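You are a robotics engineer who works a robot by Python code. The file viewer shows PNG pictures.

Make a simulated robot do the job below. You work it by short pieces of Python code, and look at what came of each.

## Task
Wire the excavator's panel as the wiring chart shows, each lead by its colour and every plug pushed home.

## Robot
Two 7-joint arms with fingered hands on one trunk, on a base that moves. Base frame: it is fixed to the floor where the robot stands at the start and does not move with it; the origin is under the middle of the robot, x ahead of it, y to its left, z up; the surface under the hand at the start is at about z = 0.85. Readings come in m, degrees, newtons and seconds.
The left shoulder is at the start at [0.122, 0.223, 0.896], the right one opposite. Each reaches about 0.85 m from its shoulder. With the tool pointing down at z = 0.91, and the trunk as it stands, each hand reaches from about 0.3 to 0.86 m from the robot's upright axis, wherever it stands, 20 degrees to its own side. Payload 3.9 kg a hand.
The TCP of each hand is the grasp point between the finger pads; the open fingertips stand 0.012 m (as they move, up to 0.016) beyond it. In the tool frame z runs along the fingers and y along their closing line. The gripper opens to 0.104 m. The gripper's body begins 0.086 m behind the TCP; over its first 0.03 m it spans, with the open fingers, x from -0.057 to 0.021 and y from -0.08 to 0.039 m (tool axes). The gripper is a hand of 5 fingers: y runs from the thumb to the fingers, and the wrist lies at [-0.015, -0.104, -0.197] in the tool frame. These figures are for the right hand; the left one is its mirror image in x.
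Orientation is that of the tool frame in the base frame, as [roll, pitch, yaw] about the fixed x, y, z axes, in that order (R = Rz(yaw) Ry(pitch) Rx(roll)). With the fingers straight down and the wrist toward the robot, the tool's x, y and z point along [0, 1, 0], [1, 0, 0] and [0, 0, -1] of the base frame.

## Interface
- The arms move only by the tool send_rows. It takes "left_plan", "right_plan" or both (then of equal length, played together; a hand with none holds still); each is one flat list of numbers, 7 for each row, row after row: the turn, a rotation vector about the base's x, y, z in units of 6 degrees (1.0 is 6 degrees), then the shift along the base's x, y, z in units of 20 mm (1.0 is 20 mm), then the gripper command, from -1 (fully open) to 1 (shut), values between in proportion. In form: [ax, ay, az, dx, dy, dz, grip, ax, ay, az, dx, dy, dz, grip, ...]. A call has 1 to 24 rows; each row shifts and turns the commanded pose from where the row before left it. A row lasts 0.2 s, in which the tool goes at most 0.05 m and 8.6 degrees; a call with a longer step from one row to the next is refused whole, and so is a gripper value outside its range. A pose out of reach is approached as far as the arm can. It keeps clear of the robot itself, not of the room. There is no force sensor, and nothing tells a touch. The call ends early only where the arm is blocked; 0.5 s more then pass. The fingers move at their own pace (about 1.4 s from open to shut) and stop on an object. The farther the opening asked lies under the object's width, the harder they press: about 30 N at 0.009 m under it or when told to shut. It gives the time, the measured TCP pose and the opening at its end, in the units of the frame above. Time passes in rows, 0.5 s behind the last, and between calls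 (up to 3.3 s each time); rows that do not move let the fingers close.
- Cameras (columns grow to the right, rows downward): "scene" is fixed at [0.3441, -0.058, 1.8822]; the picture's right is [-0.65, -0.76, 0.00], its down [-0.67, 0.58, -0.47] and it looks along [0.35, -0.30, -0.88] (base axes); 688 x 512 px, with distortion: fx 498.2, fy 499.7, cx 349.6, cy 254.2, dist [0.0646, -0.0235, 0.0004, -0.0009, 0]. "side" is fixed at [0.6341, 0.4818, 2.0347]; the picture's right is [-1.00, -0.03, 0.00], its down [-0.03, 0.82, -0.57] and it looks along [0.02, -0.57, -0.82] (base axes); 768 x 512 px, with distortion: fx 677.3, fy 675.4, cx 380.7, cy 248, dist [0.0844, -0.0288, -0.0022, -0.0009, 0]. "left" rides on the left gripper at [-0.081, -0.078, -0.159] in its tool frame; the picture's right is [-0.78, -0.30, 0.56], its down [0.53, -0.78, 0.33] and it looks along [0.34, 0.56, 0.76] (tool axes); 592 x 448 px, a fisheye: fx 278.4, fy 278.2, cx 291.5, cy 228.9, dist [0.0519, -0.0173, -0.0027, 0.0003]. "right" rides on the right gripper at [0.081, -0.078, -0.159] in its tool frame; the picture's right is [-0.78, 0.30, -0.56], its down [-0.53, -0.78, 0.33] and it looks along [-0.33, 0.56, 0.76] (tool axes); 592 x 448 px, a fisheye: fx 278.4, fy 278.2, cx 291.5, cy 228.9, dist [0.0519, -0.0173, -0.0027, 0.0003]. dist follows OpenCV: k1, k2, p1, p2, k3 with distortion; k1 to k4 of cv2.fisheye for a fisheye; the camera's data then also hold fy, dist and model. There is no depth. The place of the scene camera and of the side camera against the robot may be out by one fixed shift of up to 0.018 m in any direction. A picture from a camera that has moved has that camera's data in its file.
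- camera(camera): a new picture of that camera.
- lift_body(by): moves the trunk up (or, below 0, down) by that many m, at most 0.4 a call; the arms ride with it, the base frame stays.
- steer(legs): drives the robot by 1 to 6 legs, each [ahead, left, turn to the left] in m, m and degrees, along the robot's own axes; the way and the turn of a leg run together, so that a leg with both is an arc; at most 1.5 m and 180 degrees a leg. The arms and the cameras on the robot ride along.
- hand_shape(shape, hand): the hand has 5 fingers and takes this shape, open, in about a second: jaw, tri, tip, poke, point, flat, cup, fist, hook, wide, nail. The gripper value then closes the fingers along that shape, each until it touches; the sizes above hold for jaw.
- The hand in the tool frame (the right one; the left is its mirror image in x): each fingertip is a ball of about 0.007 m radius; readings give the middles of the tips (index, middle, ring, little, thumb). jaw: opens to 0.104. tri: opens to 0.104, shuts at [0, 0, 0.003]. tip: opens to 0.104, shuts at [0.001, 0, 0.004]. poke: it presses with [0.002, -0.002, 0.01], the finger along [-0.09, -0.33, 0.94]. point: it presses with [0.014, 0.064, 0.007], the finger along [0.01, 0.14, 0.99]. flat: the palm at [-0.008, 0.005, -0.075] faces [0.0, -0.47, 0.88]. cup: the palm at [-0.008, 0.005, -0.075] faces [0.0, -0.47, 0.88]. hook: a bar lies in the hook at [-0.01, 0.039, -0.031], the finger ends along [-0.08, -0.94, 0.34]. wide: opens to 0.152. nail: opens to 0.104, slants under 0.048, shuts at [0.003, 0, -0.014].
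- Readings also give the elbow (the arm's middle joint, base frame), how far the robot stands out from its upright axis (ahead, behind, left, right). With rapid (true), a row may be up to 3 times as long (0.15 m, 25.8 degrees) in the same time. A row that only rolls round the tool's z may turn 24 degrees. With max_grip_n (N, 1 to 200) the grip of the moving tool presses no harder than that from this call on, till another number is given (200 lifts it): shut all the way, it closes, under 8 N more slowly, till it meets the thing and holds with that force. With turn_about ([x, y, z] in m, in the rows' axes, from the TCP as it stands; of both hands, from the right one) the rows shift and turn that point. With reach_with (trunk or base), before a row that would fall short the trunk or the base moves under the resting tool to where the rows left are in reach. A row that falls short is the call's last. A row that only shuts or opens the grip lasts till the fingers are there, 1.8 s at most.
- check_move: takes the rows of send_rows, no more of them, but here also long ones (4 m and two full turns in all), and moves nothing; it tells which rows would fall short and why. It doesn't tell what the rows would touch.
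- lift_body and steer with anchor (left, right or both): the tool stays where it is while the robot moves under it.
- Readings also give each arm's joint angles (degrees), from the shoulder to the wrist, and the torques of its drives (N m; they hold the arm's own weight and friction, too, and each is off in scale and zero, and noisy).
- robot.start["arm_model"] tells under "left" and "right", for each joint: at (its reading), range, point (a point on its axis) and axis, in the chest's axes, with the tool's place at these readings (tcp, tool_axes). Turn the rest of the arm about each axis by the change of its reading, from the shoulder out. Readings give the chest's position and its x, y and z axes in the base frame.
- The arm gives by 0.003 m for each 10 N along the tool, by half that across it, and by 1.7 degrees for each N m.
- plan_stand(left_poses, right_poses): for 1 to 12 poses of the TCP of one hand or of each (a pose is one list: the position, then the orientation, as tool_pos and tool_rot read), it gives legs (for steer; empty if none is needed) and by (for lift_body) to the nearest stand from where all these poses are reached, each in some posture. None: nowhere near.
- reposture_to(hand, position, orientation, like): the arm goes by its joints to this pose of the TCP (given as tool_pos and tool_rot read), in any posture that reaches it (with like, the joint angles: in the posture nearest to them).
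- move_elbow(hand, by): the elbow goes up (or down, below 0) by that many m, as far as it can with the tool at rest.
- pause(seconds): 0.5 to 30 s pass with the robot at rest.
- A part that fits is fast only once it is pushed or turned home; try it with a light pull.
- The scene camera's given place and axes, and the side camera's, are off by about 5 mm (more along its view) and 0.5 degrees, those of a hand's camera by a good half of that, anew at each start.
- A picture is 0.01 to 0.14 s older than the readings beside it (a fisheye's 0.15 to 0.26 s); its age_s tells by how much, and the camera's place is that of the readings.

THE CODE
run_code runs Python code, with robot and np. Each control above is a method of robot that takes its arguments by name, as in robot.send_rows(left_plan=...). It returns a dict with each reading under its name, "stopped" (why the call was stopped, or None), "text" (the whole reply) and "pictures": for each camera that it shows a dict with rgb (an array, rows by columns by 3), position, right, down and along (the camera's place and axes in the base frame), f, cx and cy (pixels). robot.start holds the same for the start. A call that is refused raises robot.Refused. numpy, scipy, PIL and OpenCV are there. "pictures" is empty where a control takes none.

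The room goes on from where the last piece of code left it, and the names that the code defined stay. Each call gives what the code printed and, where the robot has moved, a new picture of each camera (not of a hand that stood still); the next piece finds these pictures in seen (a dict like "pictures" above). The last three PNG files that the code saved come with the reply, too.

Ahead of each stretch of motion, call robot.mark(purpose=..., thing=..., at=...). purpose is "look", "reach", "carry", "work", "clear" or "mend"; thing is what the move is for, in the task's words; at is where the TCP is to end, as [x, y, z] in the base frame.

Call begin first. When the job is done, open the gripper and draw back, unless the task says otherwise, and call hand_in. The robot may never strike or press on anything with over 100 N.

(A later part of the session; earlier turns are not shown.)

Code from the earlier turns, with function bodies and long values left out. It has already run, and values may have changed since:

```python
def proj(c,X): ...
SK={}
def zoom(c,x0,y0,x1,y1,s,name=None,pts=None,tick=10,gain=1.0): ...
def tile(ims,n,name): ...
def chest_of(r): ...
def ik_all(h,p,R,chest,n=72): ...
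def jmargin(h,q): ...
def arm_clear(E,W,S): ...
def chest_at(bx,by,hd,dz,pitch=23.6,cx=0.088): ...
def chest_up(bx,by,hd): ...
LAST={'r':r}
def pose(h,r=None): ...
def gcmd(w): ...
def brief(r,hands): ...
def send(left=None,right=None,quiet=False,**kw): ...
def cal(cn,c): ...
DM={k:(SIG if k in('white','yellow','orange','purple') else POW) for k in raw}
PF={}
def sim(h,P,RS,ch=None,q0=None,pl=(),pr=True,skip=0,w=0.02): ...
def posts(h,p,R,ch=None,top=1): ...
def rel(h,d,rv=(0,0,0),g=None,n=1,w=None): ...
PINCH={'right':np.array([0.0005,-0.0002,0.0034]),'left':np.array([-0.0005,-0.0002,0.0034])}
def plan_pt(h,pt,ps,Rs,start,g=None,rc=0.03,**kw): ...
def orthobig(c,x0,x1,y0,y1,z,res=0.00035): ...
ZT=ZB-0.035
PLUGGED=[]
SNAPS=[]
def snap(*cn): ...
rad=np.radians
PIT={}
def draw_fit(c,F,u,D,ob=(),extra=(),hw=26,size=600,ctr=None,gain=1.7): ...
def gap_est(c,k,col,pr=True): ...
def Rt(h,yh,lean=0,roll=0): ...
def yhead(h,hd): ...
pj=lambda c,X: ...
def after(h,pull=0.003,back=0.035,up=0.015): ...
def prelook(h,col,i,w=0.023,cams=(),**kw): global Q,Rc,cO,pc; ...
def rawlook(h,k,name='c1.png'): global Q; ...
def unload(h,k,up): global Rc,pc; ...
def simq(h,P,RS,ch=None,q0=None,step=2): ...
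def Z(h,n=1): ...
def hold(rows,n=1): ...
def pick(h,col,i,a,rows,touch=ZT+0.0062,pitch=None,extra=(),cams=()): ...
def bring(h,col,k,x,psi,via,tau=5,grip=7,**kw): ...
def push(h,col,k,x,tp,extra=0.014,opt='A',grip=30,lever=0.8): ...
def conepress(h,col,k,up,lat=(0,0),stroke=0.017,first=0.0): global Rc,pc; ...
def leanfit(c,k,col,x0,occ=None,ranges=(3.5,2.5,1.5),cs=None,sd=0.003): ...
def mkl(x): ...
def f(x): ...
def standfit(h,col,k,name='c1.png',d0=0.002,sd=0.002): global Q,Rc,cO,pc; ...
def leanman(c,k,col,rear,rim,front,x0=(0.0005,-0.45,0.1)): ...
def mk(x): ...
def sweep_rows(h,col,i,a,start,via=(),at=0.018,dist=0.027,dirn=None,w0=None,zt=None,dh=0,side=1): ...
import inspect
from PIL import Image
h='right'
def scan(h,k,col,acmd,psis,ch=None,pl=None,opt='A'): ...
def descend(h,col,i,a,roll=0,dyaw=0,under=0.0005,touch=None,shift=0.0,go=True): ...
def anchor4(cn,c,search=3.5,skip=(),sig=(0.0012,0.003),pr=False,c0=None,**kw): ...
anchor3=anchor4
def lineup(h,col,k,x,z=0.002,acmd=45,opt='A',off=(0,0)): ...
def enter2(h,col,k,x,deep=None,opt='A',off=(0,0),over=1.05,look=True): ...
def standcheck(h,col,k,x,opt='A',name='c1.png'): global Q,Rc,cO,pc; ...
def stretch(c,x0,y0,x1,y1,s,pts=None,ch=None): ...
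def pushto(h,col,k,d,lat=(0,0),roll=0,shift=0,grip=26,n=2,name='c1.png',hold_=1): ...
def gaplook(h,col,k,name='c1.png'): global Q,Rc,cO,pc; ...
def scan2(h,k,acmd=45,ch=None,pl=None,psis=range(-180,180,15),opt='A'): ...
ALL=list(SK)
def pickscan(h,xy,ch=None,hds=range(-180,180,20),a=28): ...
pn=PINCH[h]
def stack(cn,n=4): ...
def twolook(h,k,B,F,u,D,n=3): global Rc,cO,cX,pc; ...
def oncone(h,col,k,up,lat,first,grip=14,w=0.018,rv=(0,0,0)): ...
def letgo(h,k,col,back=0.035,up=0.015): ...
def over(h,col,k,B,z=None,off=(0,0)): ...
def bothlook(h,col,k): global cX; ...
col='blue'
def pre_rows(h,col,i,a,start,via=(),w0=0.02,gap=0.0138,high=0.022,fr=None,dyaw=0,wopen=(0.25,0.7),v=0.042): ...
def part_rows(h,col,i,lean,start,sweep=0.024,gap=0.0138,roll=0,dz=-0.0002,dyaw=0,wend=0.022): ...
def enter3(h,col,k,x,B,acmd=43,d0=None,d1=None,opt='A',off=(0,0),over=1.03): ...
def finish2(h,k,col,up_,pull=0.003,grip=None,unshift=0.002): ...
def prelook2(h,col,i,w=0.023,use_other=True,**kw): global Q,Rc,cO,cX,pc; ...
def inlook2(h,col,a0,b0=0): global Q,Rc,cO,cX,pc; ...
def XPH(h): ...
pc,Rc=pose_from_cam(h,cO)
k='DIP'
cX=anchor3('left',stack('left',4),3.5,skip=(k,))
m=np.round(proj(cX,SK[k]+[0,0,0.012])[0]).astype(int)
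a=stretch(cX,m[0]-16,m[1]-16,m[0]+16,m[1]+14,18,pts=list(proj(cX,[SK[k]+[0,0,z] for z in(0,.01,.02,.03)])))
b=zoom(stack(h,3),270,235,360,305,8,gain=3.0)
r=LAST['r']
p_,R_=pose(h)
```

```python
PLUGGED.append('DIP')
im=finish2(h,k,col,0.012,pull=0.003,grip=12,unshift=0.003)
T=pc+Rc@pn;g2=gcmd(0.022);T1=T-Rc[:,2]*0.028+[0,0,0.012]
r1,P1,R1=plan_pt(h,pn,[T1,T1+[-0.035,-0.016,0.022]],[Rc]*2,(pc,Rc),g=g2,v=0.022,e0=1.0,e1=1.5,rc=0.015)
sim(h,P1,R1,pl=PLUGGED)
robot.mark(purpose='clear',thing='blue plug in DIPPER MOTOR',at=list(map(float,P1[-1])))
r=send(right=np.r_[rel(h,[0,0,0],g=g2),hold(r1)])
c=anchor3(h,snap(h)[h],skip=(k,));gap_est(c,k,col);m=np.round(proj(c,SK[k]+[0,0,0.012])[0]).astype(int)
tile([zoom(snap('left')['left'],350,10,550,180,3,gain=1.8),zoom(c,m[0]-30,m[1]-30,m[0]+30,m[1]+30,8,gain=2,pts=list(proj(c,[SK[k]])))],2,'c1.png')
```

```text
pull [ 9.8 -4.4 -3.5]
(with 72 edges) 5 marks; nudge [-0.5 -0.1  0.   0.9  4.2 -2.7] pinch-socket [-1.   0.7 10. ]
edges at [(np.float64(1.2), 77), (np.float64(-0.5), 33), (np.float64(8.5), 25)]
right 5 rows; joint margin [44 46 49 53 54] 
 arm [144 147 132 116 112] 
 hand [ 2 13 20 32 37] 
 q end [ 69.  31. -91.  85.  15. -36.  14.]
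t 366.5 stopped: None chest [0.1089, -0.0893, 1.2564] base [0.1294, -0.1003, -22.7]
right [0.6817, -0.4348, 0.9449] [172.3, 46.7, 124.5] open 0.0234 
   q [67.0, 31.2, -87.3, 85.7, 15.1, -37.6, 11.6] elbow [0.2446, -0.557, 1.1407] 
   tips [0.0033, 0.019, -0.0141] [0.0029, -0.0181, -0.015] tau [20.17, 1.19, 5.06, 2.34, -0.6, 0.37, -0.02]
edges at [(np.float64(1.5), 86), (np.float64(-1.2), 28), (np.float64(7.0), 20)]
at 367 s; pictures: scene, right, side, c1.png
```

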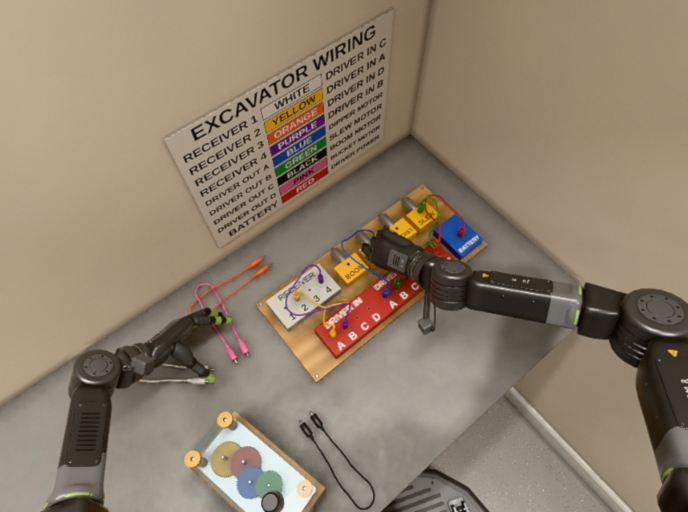

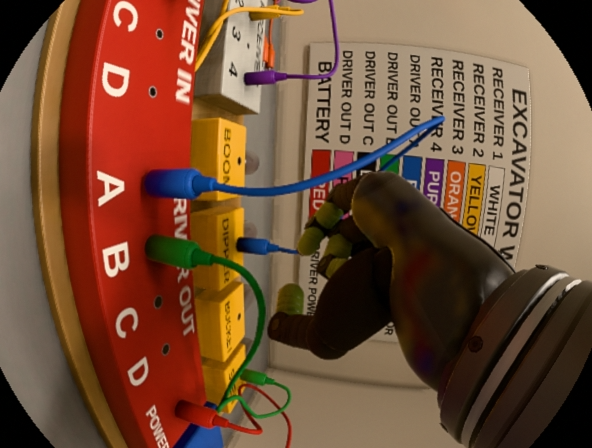

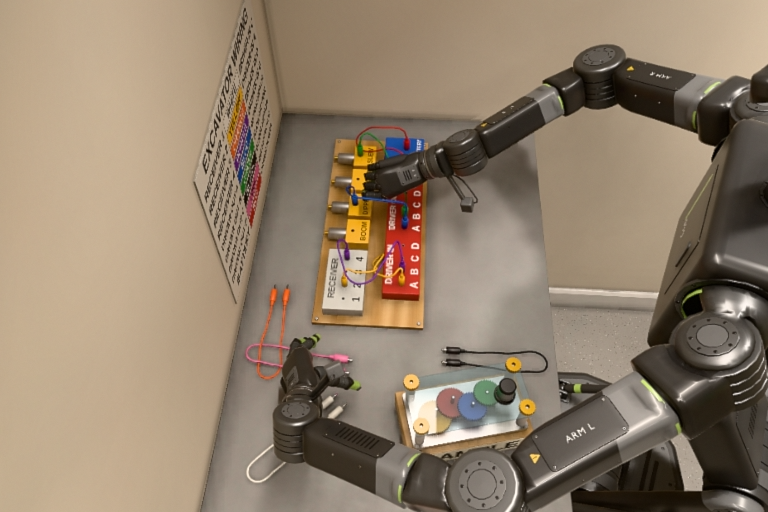

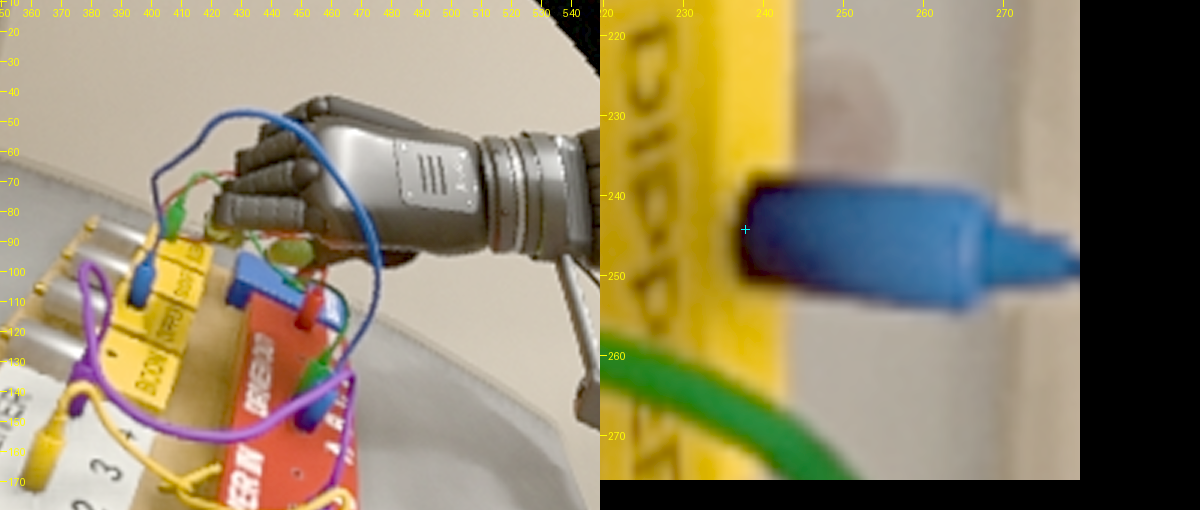

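```python
c=anchor3(h,stack(h,4),pr=True);ims=[]
for q,cl in(('DIP','blue'),('OA','blue'),('OB','green'),('SLEW','green'),('R4','purple'),('PW','red')):
    print(q,end=' ');gap_est(c,q,cl);m=np.round(proj(c,SK[q]+[0,0,0.013])[0]).astype(int);px=np.linalg.norm(proj(c,SK[q]+[0,0,0.001])[0]-proj(c,SK[q])[0]);hw=int(22*px)
    ims.append(draw_fit(c,SK[q],np.array([0,0,-1.]),DM[cl],hw=22,ctr=SK[q]+[0,0,0.013],size=480,gain=1.8).resize((480,480)))
tile(ims,3,'c1.png')
```

```text
right nudge [-0.9 -0.6 -1.7 -1.6 -1.8 -1.1] sd [0.1 0.2 0.2 0.6 0.8 0.7] sR3(0.0,0.0) lR3(0.0,0.1) tR3(-0.1,-0.6) lR4(-0.0,-0.1) sIC(-0.0,-0.1) tIC(-0.0,0.1) lID(-0.2,0.4) tID(0.0,0.0) lOA(0.0,-0.1) lOB(0.1,-0.1) sOC(0.1,-0.8) lOC(-0.0,0.3) sOD(0.3,-0.3) lOD(-0.1,0.3) l1PW(-0.0,1.0) sBOOM(0.0,-0.1) sBUC(0.1,-0.2) l0BUC(-0.3,0.3) l1BUC(-0.2,0.3)
DIP edges at [(np.float64(1.4), 90), (np.float64(-1.4), 32), (np.float64(7.3), 22)]
OA edges at [(np.float64(3.3), 33), (np.float64(2.1), 32), (np.float64(-1.5), 25)]
OB edges at [(np.float64(0.8), 37), (np.float64(7.8), 12), (np.float64(9.9), 11)]
SLEW edges at [(np.float64(-5.3), 33), (np.float64(-2.6), 30), (np.float64(-0.2), 21)]
R4 edges at [(np.float64(0.8), 119), (np.float64(-5.6), 35), (np.float64(3.1), 20)]
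PW edges at [(np.float64(1.1), 65), (np.float64(13.0), 15), (np.float64(-0.3), 14)]
at 367 s; pictures: c1.png
```

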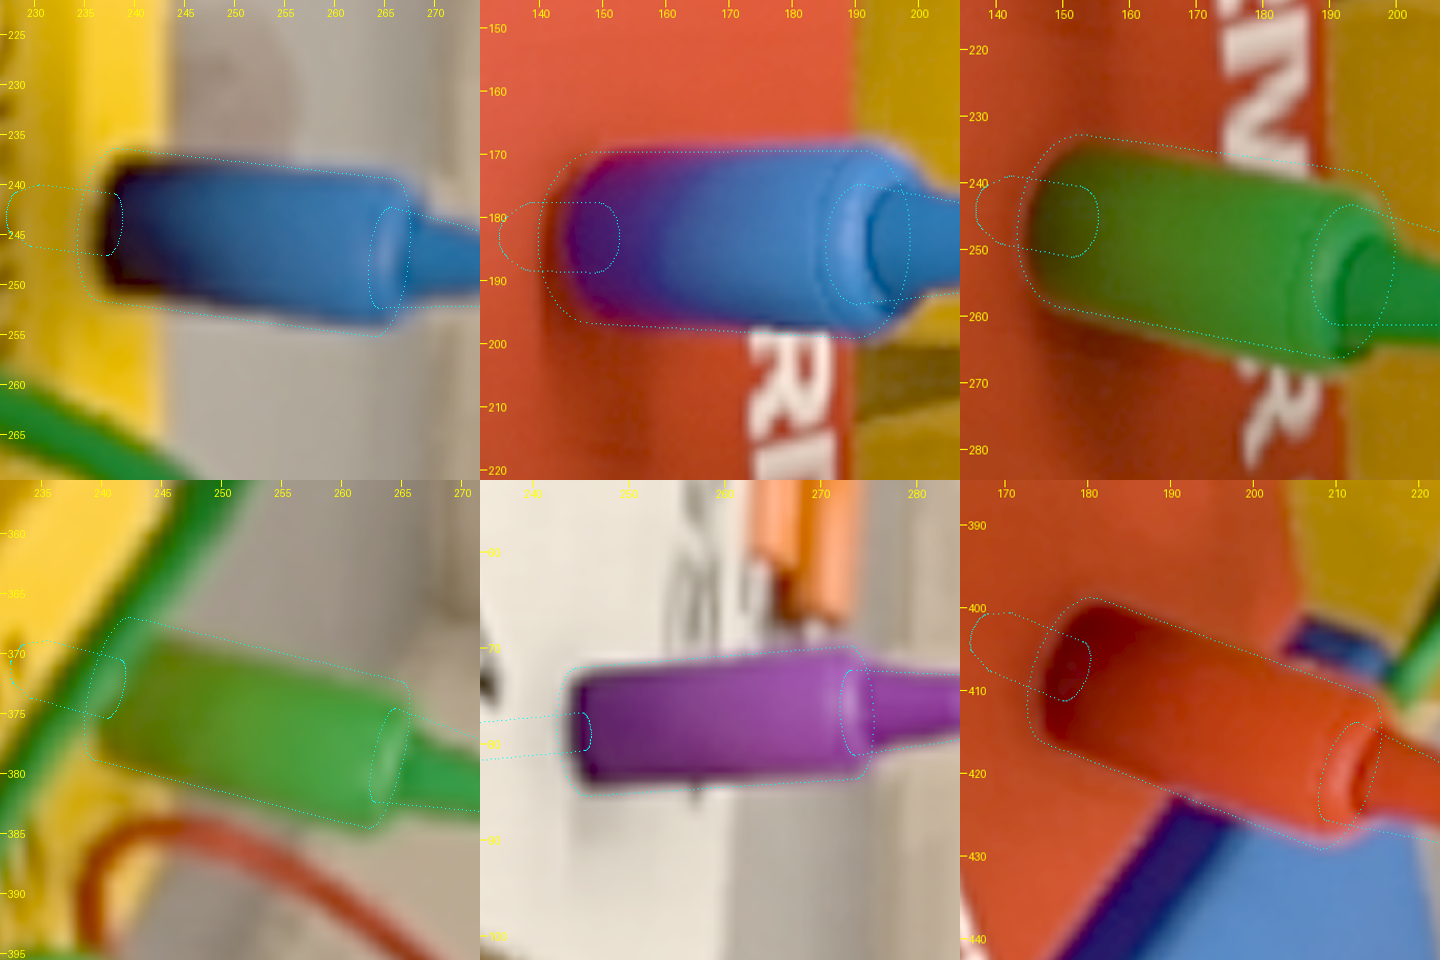

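```python
print([k_ for k_ in LAST['r'] if 'time' in k_])
tk=[k_ for k_ in LAST['r'] if 'time' in k_][0]
sel={}
for j,(q,r_) in enumerate(SNAPS):
    if 'right' in q and r_[tk]>316: sel.setdefault(round(r_[tk],1),[]).append(j)
print(sel)
def base_view(c,q,cl,size=360):
    return draw_fit(c,SK[q],np.array([0,0,-1.]),DM[cl],hw=20,ctr=SK[q]+[0,0,0.013],size=size,gain=1.8).resize((size,size))
ims=[]
ts=sorted(sel);pick_=[min(ts,key=lambda t:abs(t-t0)) for t0 in(328.2,329,356.8,358.8)];print(pick_)
for t in pick_:
    c=anchor3(h,SNAPS[sel[t][-1]][0]['right'])
    ims+=[base_view(c,'OA','blue'),base_view(c,'OB','green')]
tile(ims,4,'c1.png')
```

```text
[]
Traceback (most recent call last):
  File "code257", line 3, in <module>
    tk=[k_ for k_ in LAST['r'] if 'time' in k_][0]
       ~~~~~~~~~~~~~~~~~~~~~~~~~~~~~~~~~~~~~~~~^^^
IndexError: list index out of range
at 367 s; pictures: none, as the robot has not moved
```

```python
print([k_ for k_ in LAST['r'] if k_!='text'])
import re
def tof(r_):
    for k_ in('t','time','sim_time','seconds'):
        if k_ in r_: return r_[k_]
    return float(re.search(r'([0-9.]+) s',r_['text']).group(1))
sel={}
for j,(q,r_) in enumerate(SNAPS):
    if 'right' in q and tof(r_)>316: sel.setdefault(round(tof(r_),1),[]).append(j)
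print(sel)
def base_view(c,q,cl,size=360):
    return draw_fit(c,SK[q],np.array([0,0,-1.]),DM[cl],hw=20,ctr=SK[q]+[0,0,0.013],size=size,gain=1.8).resize((size,size))
ims=[]
ts=sorted(sel);pick_=[min(ts,key=lambda t:abs(t-t0)) for t0 in(328.2,329,356.8,358.8)];print(pick_)
for t in pick_:
    c=anchor3(h,SNAPS[sel[t][-1]][0]['right'])
    ims+=[base_view(c,'OA','blue'),base_view(c,'OB','green')]
tile(ims,4,'c1.png')
```

```text
['stopped', 't', 'left_tool_pos', 'left_tool_rot', 'left_opening', 'left_shape', 'left_fingertips', 'left_joint angles', 'left_joint torques', 'left_elbow', 'right_tool_pos', 'right_tool_rot', 'right_opening', 'right_shape', 'right_fingertips', 'right_joint angles', 'right_joint torques', 'right_elbow', "right joints allow a turn about the tool's z of", 'trunk travel left (down, up)', 'robot x, y, heading', 'stands out', 'chest position', 'chest axes', 'pictures']
{317.7: [181, 182], 321.7: [183], 324.5: [184], 328.2: [185, 189, 190, 191], 328.9: [195, 196, 197], 330.2: [198], 331.7: [201], 332.8: [202], 336.0: [203, 204], 339.9: [205], 342.3: [206], 344.2: [207], 346.6: [208], 348.9: [209], 351.4: [210], 356.8: [211, 215, 216, 217], 358.5: [218], 360.0: [221], 362.3: [223, 228, 229, 230], 363.1: [231], 364.2: [232], 366.5: [233, 235, 236, 237, 238]}
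[328.2, 328.9, 356.8, 358.5]
(with 107 edges) (with 104 edges) (with 113 edges) (with 98 edges)
at 367 s; pictures: c1.png
```

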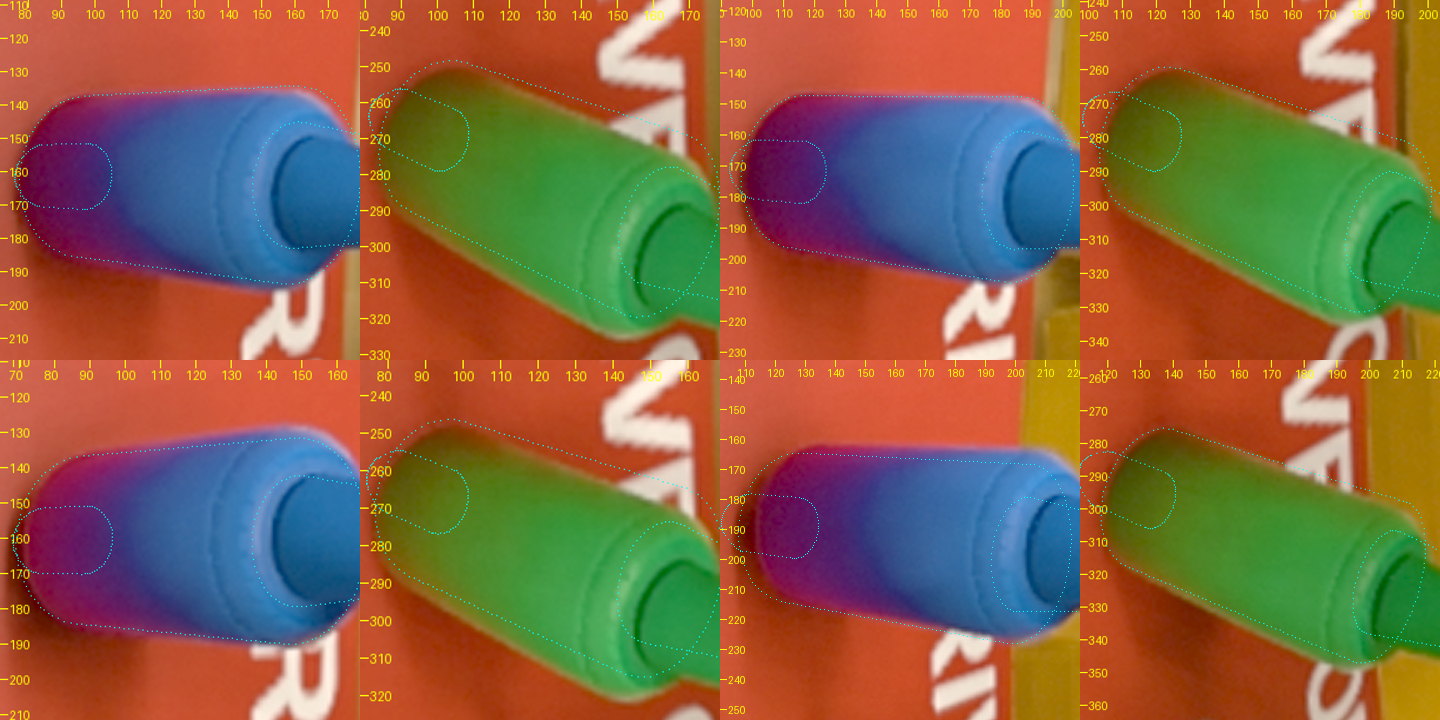

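```python
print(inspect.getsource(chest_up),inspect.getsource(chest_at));print(LAST['r']['stands out'],LAST['r']['trunk travel left (down, up)'])
def pm(h,xy,hd,ch,a=28):
    R=Rt(h,yhead(h,rad(hd)),a);p=np.r_[xy,ZT+0.0062]-R@PINCH[h];o=ik_all(h,p,R,ch,72)
    if o is None: return 'none'
    qq,E,W,S=o;m=jmargin(h,qq);c=arm_clear(E,W,S)*1000;out=''
    for sgn in(-1,1):
        sc=np.where(np.sign(qq[:,5])==sgn,np.minimum(m,c/2),-99);out+='%.0f%s'%(sc.max(),'+' if sgn>0 else '-')
    return out
for st_ in[(0.13,-0.10,-22.7),(0.13,-0.10,-40),(0.13,-0.10,-55),(0.13,-0.18,-22.7),(0.13,-0.2,0)]:
    ch=chest_up(*st_);print('=====',st_)
    print('picks',{n:pm('left',xy,hd,ch) for n,xy,hd in[('white0',(0.734,0.031),-137),('white1',(0.752,0.014),-137),('pink0',(0.738,-0.05),174),('pink1',(0.734,-0.077),174),('or0',(0.879,-0.213),-92),('or1',(0.853,-0.213),-92),('black',(0.516,-0.102),0)]})
    for q in('OC','OD','BOOM','BUC','ID','IC','R1','R3'): scan2('left',q,ch=ch,pl=ALL,psis=(-150,-140,-120,-100,-80,-60,-45,-38))
```

```text
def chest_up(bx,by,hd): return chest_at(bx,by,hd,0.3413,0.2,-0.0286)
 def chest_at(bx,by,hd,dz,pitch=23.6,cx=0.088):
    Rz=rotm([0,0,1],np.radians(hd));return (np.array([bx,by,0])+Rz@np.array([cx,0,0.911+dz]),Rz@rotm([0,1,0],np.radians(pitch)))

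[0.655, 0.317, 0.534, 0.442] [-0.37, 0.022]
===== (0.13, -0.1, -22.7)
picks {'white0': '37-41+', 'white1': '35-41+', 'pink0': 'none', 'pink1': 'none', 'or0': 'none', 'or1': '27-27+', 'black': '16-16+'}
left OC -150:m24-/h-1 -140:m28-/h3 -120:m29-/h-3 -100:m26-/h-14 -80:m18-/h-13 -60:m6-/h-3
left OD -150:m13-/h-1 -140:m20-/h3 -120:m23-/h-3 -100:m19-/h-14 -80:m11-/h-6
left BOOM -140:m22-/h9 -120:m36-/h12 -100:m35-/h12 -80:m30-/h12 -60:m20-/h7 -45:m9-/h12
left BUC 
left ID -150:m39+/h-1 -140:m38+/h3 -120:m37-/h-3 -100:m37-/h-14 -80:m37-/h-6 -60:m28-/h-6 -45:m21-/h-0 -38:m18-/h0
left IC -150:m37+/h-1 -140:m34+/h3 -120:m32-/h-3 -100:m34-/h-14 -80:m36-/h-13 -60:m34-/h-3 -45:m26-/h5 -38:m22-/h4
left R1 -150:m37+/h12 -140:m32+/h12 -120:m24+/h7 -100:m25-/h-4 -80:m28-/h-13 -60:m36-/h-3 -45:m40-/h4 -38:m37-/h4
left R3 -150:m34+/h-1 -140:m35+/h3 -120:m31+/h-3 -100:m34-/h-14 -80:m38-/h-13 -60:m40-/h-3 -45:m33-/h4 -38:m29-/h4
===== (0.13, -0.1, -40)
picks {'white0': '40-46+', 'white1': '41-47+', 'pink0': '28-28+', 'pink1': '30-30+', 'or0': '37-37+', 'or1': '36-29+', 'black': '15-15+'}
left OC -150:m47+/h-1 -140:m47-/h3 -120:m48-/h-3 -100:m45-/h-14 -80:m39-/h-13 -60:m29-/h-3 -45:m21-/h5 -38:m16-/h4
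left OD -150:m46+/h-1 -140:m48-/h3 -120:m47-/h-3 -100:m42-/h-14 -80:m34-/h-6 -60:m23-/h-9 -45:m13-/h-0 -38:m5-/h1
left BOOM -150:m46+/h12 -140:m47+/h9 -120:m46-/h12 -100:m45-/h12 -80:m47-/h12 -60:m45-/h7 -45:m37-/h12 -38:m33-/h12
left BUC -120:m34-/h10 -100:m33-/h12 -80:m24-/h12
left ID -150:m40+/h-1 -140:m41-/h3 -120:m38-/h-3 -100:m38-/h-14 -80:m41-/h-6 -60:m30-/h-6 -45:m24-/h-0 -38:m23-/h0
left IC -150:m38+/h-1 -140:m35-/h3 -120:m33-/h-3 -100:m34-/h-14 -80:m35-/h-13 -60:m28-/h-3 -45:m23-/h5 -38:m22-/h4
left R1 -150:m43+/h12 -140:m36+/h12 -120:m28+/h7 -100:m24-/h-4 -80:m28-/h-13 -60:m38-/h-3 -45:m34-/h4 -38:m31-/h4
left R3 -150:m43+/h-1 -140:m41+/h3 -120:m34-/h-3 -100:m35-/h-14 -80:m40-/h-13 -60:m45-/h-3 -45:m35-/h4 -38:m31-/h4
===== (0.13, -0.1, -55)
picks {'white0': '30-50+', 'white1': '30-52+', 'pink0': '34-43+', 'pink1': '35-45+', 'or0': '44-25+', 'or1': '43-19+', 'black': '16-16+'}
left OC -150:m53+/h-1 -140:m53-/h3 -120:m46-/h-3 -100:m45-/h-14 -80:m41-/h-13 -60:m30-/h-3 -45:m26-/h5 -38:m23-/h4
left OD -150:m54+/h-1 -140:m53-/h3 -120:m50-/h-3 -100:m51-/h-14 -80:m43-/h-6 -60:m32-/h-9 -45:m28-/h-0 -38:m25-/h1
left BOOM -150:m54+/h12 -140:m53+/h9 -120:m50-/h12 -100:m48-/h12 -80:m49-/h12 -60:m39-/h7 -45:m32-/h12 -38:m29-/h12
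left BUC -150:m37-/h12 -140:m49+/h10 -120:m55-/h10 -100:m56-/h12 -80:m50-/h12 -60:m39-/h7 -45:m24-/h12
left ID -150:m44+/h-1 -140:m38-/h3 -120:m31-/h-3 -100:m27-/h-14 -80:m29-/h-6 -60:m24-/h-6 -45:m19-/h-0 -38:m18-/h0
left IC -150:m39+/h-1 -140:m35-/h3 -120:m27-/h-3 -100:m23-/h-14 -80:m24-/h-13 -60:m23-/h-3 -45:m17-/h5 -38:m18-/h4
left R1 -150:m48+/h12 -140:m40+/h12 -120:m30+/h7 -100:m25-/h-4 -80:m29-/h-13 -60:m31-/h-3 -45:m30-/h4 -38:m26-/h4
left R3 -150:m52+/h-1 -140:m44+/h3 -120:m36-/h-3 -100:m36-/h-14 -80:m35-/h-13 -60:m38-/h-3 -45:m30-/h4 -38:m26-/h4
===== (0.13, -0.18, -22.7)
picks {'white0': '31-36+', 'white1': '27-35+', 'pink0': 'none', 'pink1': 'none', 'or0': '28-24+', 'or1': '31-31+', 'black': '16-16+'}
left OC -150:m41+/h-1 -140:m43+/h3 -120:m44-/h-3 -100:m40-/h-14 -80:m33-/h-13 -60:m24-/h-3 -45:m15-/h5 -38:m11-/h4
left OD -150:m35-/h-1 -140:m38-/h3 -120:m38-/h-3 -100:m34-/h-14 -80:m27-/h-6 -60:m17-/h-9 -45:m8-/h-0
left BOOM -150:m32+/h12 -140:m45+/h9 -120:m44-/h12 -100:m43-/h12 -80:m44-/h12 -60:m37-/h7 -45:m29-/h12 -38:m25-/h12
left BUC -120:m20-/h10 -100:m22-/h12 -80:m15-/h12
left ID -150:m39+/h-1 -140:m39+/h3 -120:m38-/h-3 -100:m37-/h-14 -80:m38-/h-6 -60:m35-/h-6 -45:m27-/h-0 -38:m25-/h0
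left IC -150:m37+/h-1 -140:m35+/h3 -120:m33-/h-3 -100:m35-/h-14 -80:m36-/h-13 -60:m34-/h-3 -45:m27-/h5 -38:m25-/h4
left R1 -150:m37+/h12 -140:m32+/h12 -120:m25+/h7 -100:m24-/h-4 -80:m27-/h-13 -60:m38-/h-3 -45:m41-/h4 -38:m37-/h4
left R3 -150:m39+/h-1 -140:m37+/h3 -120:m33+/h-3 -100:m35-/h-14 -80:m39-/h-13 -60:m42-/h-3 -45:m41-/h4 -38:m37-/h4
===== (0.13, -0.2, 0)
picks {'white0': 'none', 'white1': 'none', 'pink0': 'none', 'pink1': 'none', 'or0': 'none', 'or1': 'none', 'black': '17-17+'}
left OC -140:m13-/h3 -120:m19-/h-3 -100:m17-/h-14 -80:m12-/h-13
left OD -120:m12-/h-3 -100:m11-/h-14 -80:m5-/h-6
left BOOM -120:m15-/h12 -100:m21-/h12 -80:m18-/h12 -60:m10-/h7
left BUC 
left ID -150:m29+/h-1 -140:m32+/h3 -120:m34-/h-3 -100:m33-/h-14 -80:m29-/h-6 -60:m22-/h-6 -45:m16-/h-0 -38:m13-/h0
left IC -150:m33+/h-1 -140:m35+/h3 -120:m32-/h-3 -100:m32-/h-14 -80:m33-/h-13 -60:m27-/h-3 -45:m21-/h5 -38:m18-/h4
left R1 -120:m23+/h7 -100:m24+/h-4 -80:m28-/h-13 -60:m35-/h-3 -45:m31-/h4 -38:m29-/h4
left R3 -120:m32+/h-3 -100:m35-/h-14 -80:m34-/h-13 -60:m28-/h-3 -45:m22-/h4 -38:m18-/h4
at 367 s; pictures: none, as the robot has not moved
```

```python
print(chest_of(LAST['r'])[0],chest_up(0.1294,-0.1003,-22.7)[0])
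for hd_ in(-42,-48):
    ch=chest_up(0.13,-0.10,hd_);print('====',hd_)
    for xy in[(0.52,-0.38),(0.52,-0.30),(0.5,-0.2)]:
        for hh in('left','right'): pickscan(hh,xy,ch=ch,a=6,hds=range(-220,-59,20))
    for q in('OD','OC','ID','IC'): scan2('right',q,ch=ch,pl=ALL,psis=(35,45))
    for q in('OD','OC','ID','IC'): scan2('left',q,ch=ch,pl=ALL,psis=(-52,-45,-40,-34))
    for q in('BUC','BOOM'): scan2('left',q,ch=ch,pl=ALL,psis=(-80,-68,-60))
    R=Rt('left',90,28);posts('left',np.array([0.513,-0.102,ZT+0.0065])-R@PINCH['left'],R,ch=ch)
    R=Rt('left',-96,28);posts('left',np.array([0.741,-0.05,ZT+0.0065])-R@PINCH['left'],R,ch=ch)
    R=Rt('right',0,5);posts('right',np.array([0.37,-0.58,0.92])-R@pn,R,ch=ch)
print(LAST['r']['left_joint angles'],LAST['r']['left_elbow'],LAST['r']['left_tool_rot'])
```

```text
[ 0.1089 -0.0893  1.2564] [ 0.103  -0.0893  1.2523]
==== -42
left (0.52, -0.38) -220:48+ -200:47- -180:47- -160:44- -140:42- -120:44- -100:34- -80:29+ -60:24+
right (0.52, -0.38) -220:32- -200:21-
left (0.52, -0.3) -220:44- -200:43- -180:39- -160:36- -140:32- -120:32- -100:31- -80:25+ -60:23+
right (0.52, -0.3) -220:29- -200:21- -180:9-
left (0.5, -0.2) -220:34- -200:27- -180:22- -160:20- -140:17- -120:16- -100:17- -80:20+ -60:19+
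right (0.5, -0.2) -220:25- -200:19- -180:11-
right OD 35:m34-/h3 45:m36-/h3
right OC 35:m33-/h3 45:m35-/h3
right ID 35:m23-/h3 45:m26-/h3
right IC 35:m20-/h3 45:m23-/h3
left OD -52:m21-/h-1 -45:m16-/h-0 -40:m12-/h0
left OC -52:m28-/h1 -45:m24-/h5 -40:m21-/h4 -34:m17-/h2
left ID -52:m26-/h-1 -45:m23-/h-0 -40:m23-/h-0 -34:m21-/h2
left IC -52:m24-/h1 -45:m22-/h5 -40:m21-/h4 -34:m20-/h2
left BUC -80:m28-/h12 -68:m19-/h7
left BOOM -80:m46-/h12 -68:m48-/h7 -60:m45-/h7
   [  80.   27. -129.  113.   74.  -99. -122.] margin 16 clear 101 [ 0.5925 -0.0388  1.1875]
   [  80.   27. -129.  113. -106.   99.   58.] margin 16 clear 101 [ 0.5925 -0.0388  1.1875]
   [ 57.  52. -78.  32. 134. -85. -78.] margin 30 clear 72 [0.5875 0.1183 1.1363]
   [ 57.  52. -78.  32. -46.  85. 102.] margin 30 clear 72 [0.5875 0.1183 1.1363]
   [ 35.  37. -32.  92.  62. -69. -14.] margin 46 clear 89 [-0.0156 -0.5235  1.0414]
   [  27.   14.   -3.   92. -139.   90.  150.] margin 22 clear 111 [ 0.0538 -0.438   0.9769]
==== -48
left (0.52, -0.38) -220:50- -200:48- -180:46- -160:44- -140:41- -120:42- -100:33- -80:27+ -60:25+
right (0.52, -0.38) -220:22-
left (0.52, -0.3) -220:48- -200:45- -180:38- -160:32- -140:28- -120:28- -100:28- -80:24+ -60:22+
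right (0.52, -0.3) -220:21- -200:11-
left (0.5, -0.2) -220:34- -200:27- -180:22- -160:18- -140:14- -120:12- -100:14- -80:18+ -60:18+
right (0.5, -0.2) -220:18- -200:12-
right OD 35:m26-/h3 45:m28-/h3
right OC 35:m25-/h3 45:m27-/h3
right ID 35:m17-/h3 45:m20-/h3
right IC 35:m14-/h3 45:m17-/h3
left OD -52:m29-/h-1 -45:m25-/h-0 -40:m22-/h0 -34:m18-/h2
left OC -52:m30-/h1 -45:m28-/h5 -40:m26-/h4 -34:m23-/h2
left ID -52:m23-/h-1 -45:m22-/h-0 -40:m20-/h-0 -34:m20-/h2
left IC -52:m22-/h1 -45:m21-/h5 -40:m19-/h4 -34:m19-/h2
left BUC -80:m39-/h12 -68:m32-/h7 -60:m26-/h7
left BOOM -80:m50-/h12 -68:m48-/h7 -60:m42-/h7
   [  81.   31. -132.  117.   75.  -96. -117.] margin 15 clear 108 [ 0.607  -0.0642  1.1941]
   [  81.   31. -132.  117. -105.   96.   63.] margin 15 clear 108 [ 0.607  -0.0642  1.1941]
   [ 42.  62. -58.  43. 128. -83. -74.] margin 32 clear 72 [0.5919 0.1381 1.1319]
   [  64.   63. -106.   43.  -23.   76.   96.] margin 39 clear 98 [0.6108 0.1222 1.175 ]
   [ 43.  32. -41.  86.  64. -67. -16.] margin 48 clear 91 [-0.0155 -0.5165  1.0528]
   [  32.   12.  -10.   86. -138.   87.  149.] margin 23 clear 111 [ 0.048  -0.4368  0.9893]
[62.0, 50.8, -77.7, 54.6, 140.0, -58.0, -33.0] [0.5048, 0.2507, 1.1562] [180.0, 43.2, 43.1]
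at 367 s; pictures: none, as the robot has not moved
```

```python
cS,cD,cX=cal('scene',stack('scene',3)),cal('side',stack('side',3)),anchor3('left',stack('left',3))
tile([orthobig(cS,0.66,0.95,-0.26,0.06,ZT+0.004,res=0.0004),orthobig(cX,0.66,0.95,-0.26,0.06,ZT+0.004,res=0.0004)],2,'c1.png')
Image.fromarray(cX['rgb']).resize((1184,896),Image.LANCZOS).save('c2.png')
```

```text
at 367 s; pictures: c1.png, c2.png
```

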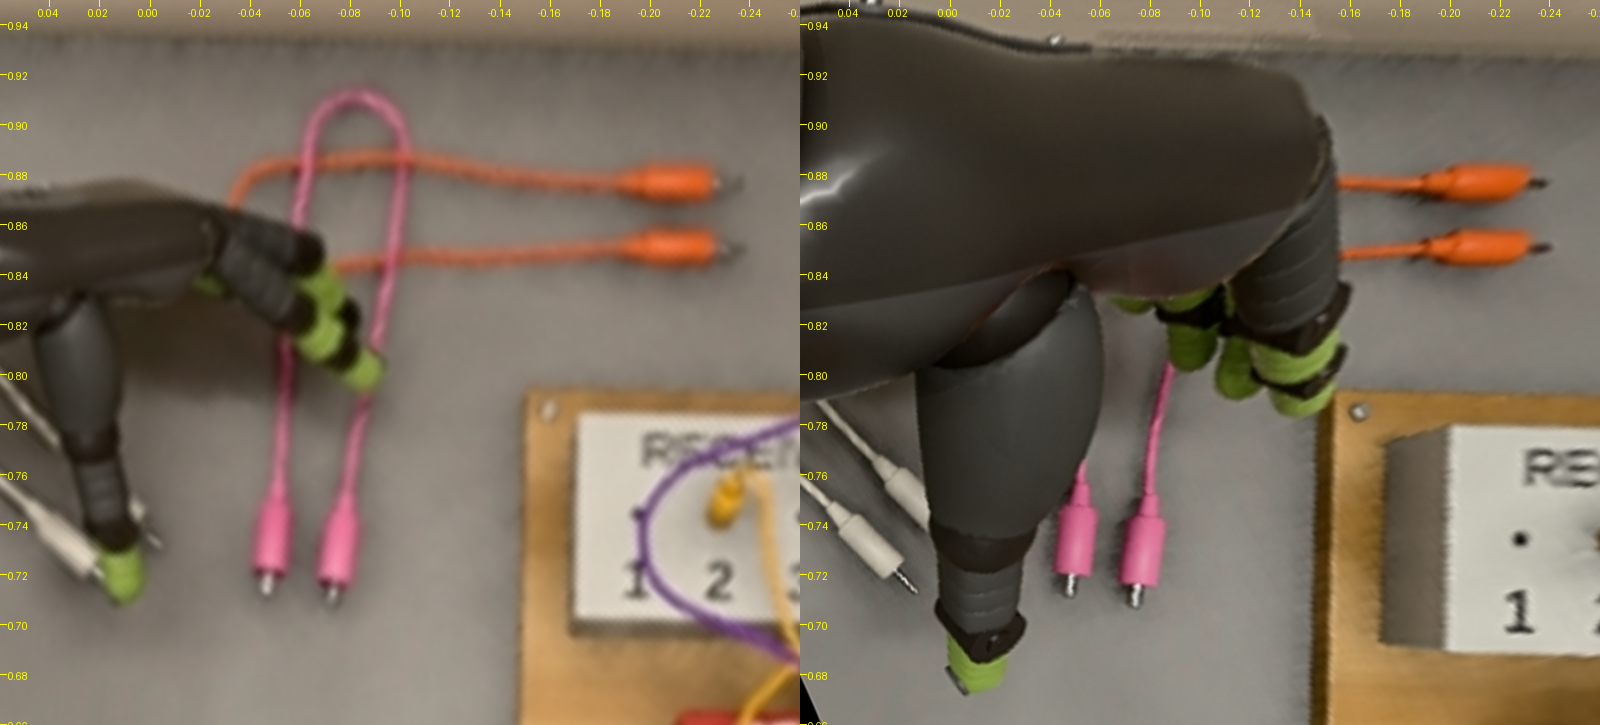

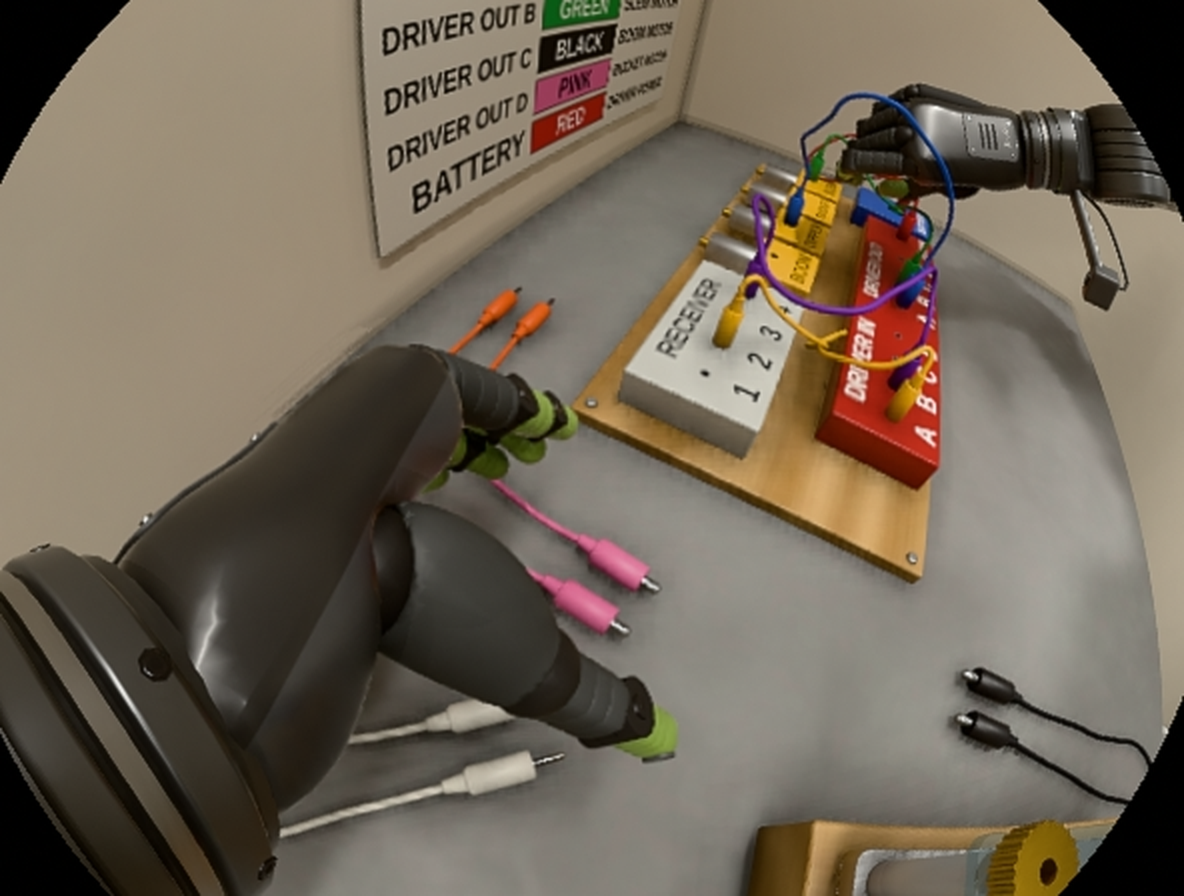

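```python
import inspect
names=[n for n,v in globals().items() if inspect.isfunction(v)]
print({k:{a:b for a,b in v.items() if np.isscalar(b)} for k,v in DM.items()})
print(PF,PIT)
```

```text
{'white': {'R': 0.0059, 'L': 0.0253, 'rc0': 0.0038, 'rc1': 0.0028, 'Lc': 0.0098, 'rp': 0.00175, 'Lp': 0.014}, 'pink': {'R': 0.00675, 'L': 0.0256, 'rc0': 0.0043, 'rc1': 0.003, 'Lc': 0.0095, 'rp': 0.00275, 'Lp': 0.01}, 'orange': {'R': 0.0059, 'L': 0.0253, 'rc0': 0.0038, 'rc1': 0.0028, 'Lc': 0.0098, 'rp': 0.00175, 'Lp': 0.014}, 'black': {'R': 0.00675, 'L': 0.0256, 'rc0': 0.0043, 'rc1': 0.003, 'Lc': 0.0095, 'rp': 0.00275, 'Lp': 0.01}, 'yellow': {'R': 0.0059, 'L': 0.0253, 'rc0': 0.0038, 'rc1': 0.0028, 'Lc': 0.0098, 'rp': 0.00175, 'Lp': 0.014}, 'green': {'R': 0.00675, 'L': 0.0256, 'rc0': 0.0043, 'rc1': 0.003, 'Lc': 0.0095, 'rp': 0.00275, 'Lp': 0.01}, 'red': {'R': 0.00675, 'L': 0.0256, 'rc0': 0.0043, 'rc1': 0.003, 'Lc': 0.0095, 'rp': 0.00275, 'Lp': 0.01}, 'purple': {'R': 0.0059, 'L': 0.0253, 'rc0': 0.0038, 'rc1': 0.0028, 'Lc': 0.0098, 'rp': 0.00175, 'Lp': 0.014}, 'blue': {'R': 0.00675, 'L': 0.0256, 'rc0': 0.0043, 'rc1': 0.003, 'Lc': 0.0095, 'rp': 0.00275, 'Lp': 0.01}}
{('yellow', 0): (array([ 0.6356, -0.2087,  0.8928]), np.float64(1.1898539284240868)), ('yellow', 1): (array([ 0.5195, -0.2063,  0.8576]), np.float64(2.230835710049156)), ('green', 0): (array([ 0.4897, -0.1611,  0.8577]), np.float64(1.6659179119983136)), ('green', 1): (array([ 0.5189, -0.3578,  0.8571]), np.float64(1.9591570402040055)), ('red', 0): (array([ 0.5275, -0.4792,  0.8565]), np.float64(2.792526803190927)), ('red', 1): (array([ 0.3869, -0.4596,  0.8579]), np.float64(-2.8092330339690417)), ('purple', 0): (array([ 0.471 , -0.5315,  0.8571]), np.float64(1.080355442489283)), ('purple', 1): (array([ 0.5107, -0.3311,  0.8561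]), np.float64(2.743817147486966)), ('blue', 0): (array([ 0.5392, -0.6415,  0.8577]), np.float64(-0.44522082164181986)), ('blue', 1): (array([ 0.4798, -0.4534,  0.8562]), np.float64(-2.3752372301467966))} {('yellow', 1): np.float64(-0.3021114303089328), ('red', 0): np.float64(-0.6568608545975276), ('red', 1): np.float64(-0.001508927530695295), ('green', 0): 0, ('green', 1): 0, ('purple', 0): 0, ('purple', 1): np.float64(-0.2891389530233373), ('blue', 0): 0, ('blue', 1): np.float64(-0.48015636440566234)}
at 367 s; pictures: none, as the robot has not moved
```

```python
Q=snap('left','right');cS=cal('side',stack('side',4));cC=cal('scene',stack('scene',4))
orthobig(cS,0.33,0.96,-0.74,0.22,0.86,0.0008).save('c1.png')
Image.fromarray(Q['left']['rgb']).resize((1184,896),Image.BICUBIC).save('c2.png')
orthobig(cC,0.33,0.96,-0.74,0.22,0.86,0.0008).save('c3.png')
brief(LAST['r'],['left','right'])
```

```text
t 366.5 stopped: None chest [0.1089, -0.0893, 1.2564] base [0.1294, -0.1003, -22.7]
left [0.7366, -0.0349, 0.9224] [180.0, 43.2, 43.1] open 0.1038 
   q [62.0, 50.8, -77.7, 54.6, 140.0, -58.0, -33.0] elbow [0.5048, 0.2507, 1.1562] 
   tips [-0.0058, 0.0579, 0.0025] [-0.0006, -0.059, 0.002] tau [14.84, 5.38, 5.73, 2.03, 0.88, 0.02, 0.07]
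right [0.6817, -0.4348, 0.9449] [172.3, 46.7, 124.5] open 0.0234 
   q [67.0, 31.2, -87.3, 85.7, 15.1, -37.6, 11.6] elbow [0.2446, -0.557, 1.1407] 
   tips [0.0033, 0.019, -0.0141] [0.0029, -0.0181, -0.015] tau [20.17, 1.19, 5.06, 2.34, -0.6, 0.37, -0.02]
at 367 s; pictures: c1.png, c2.png, c3.png
```

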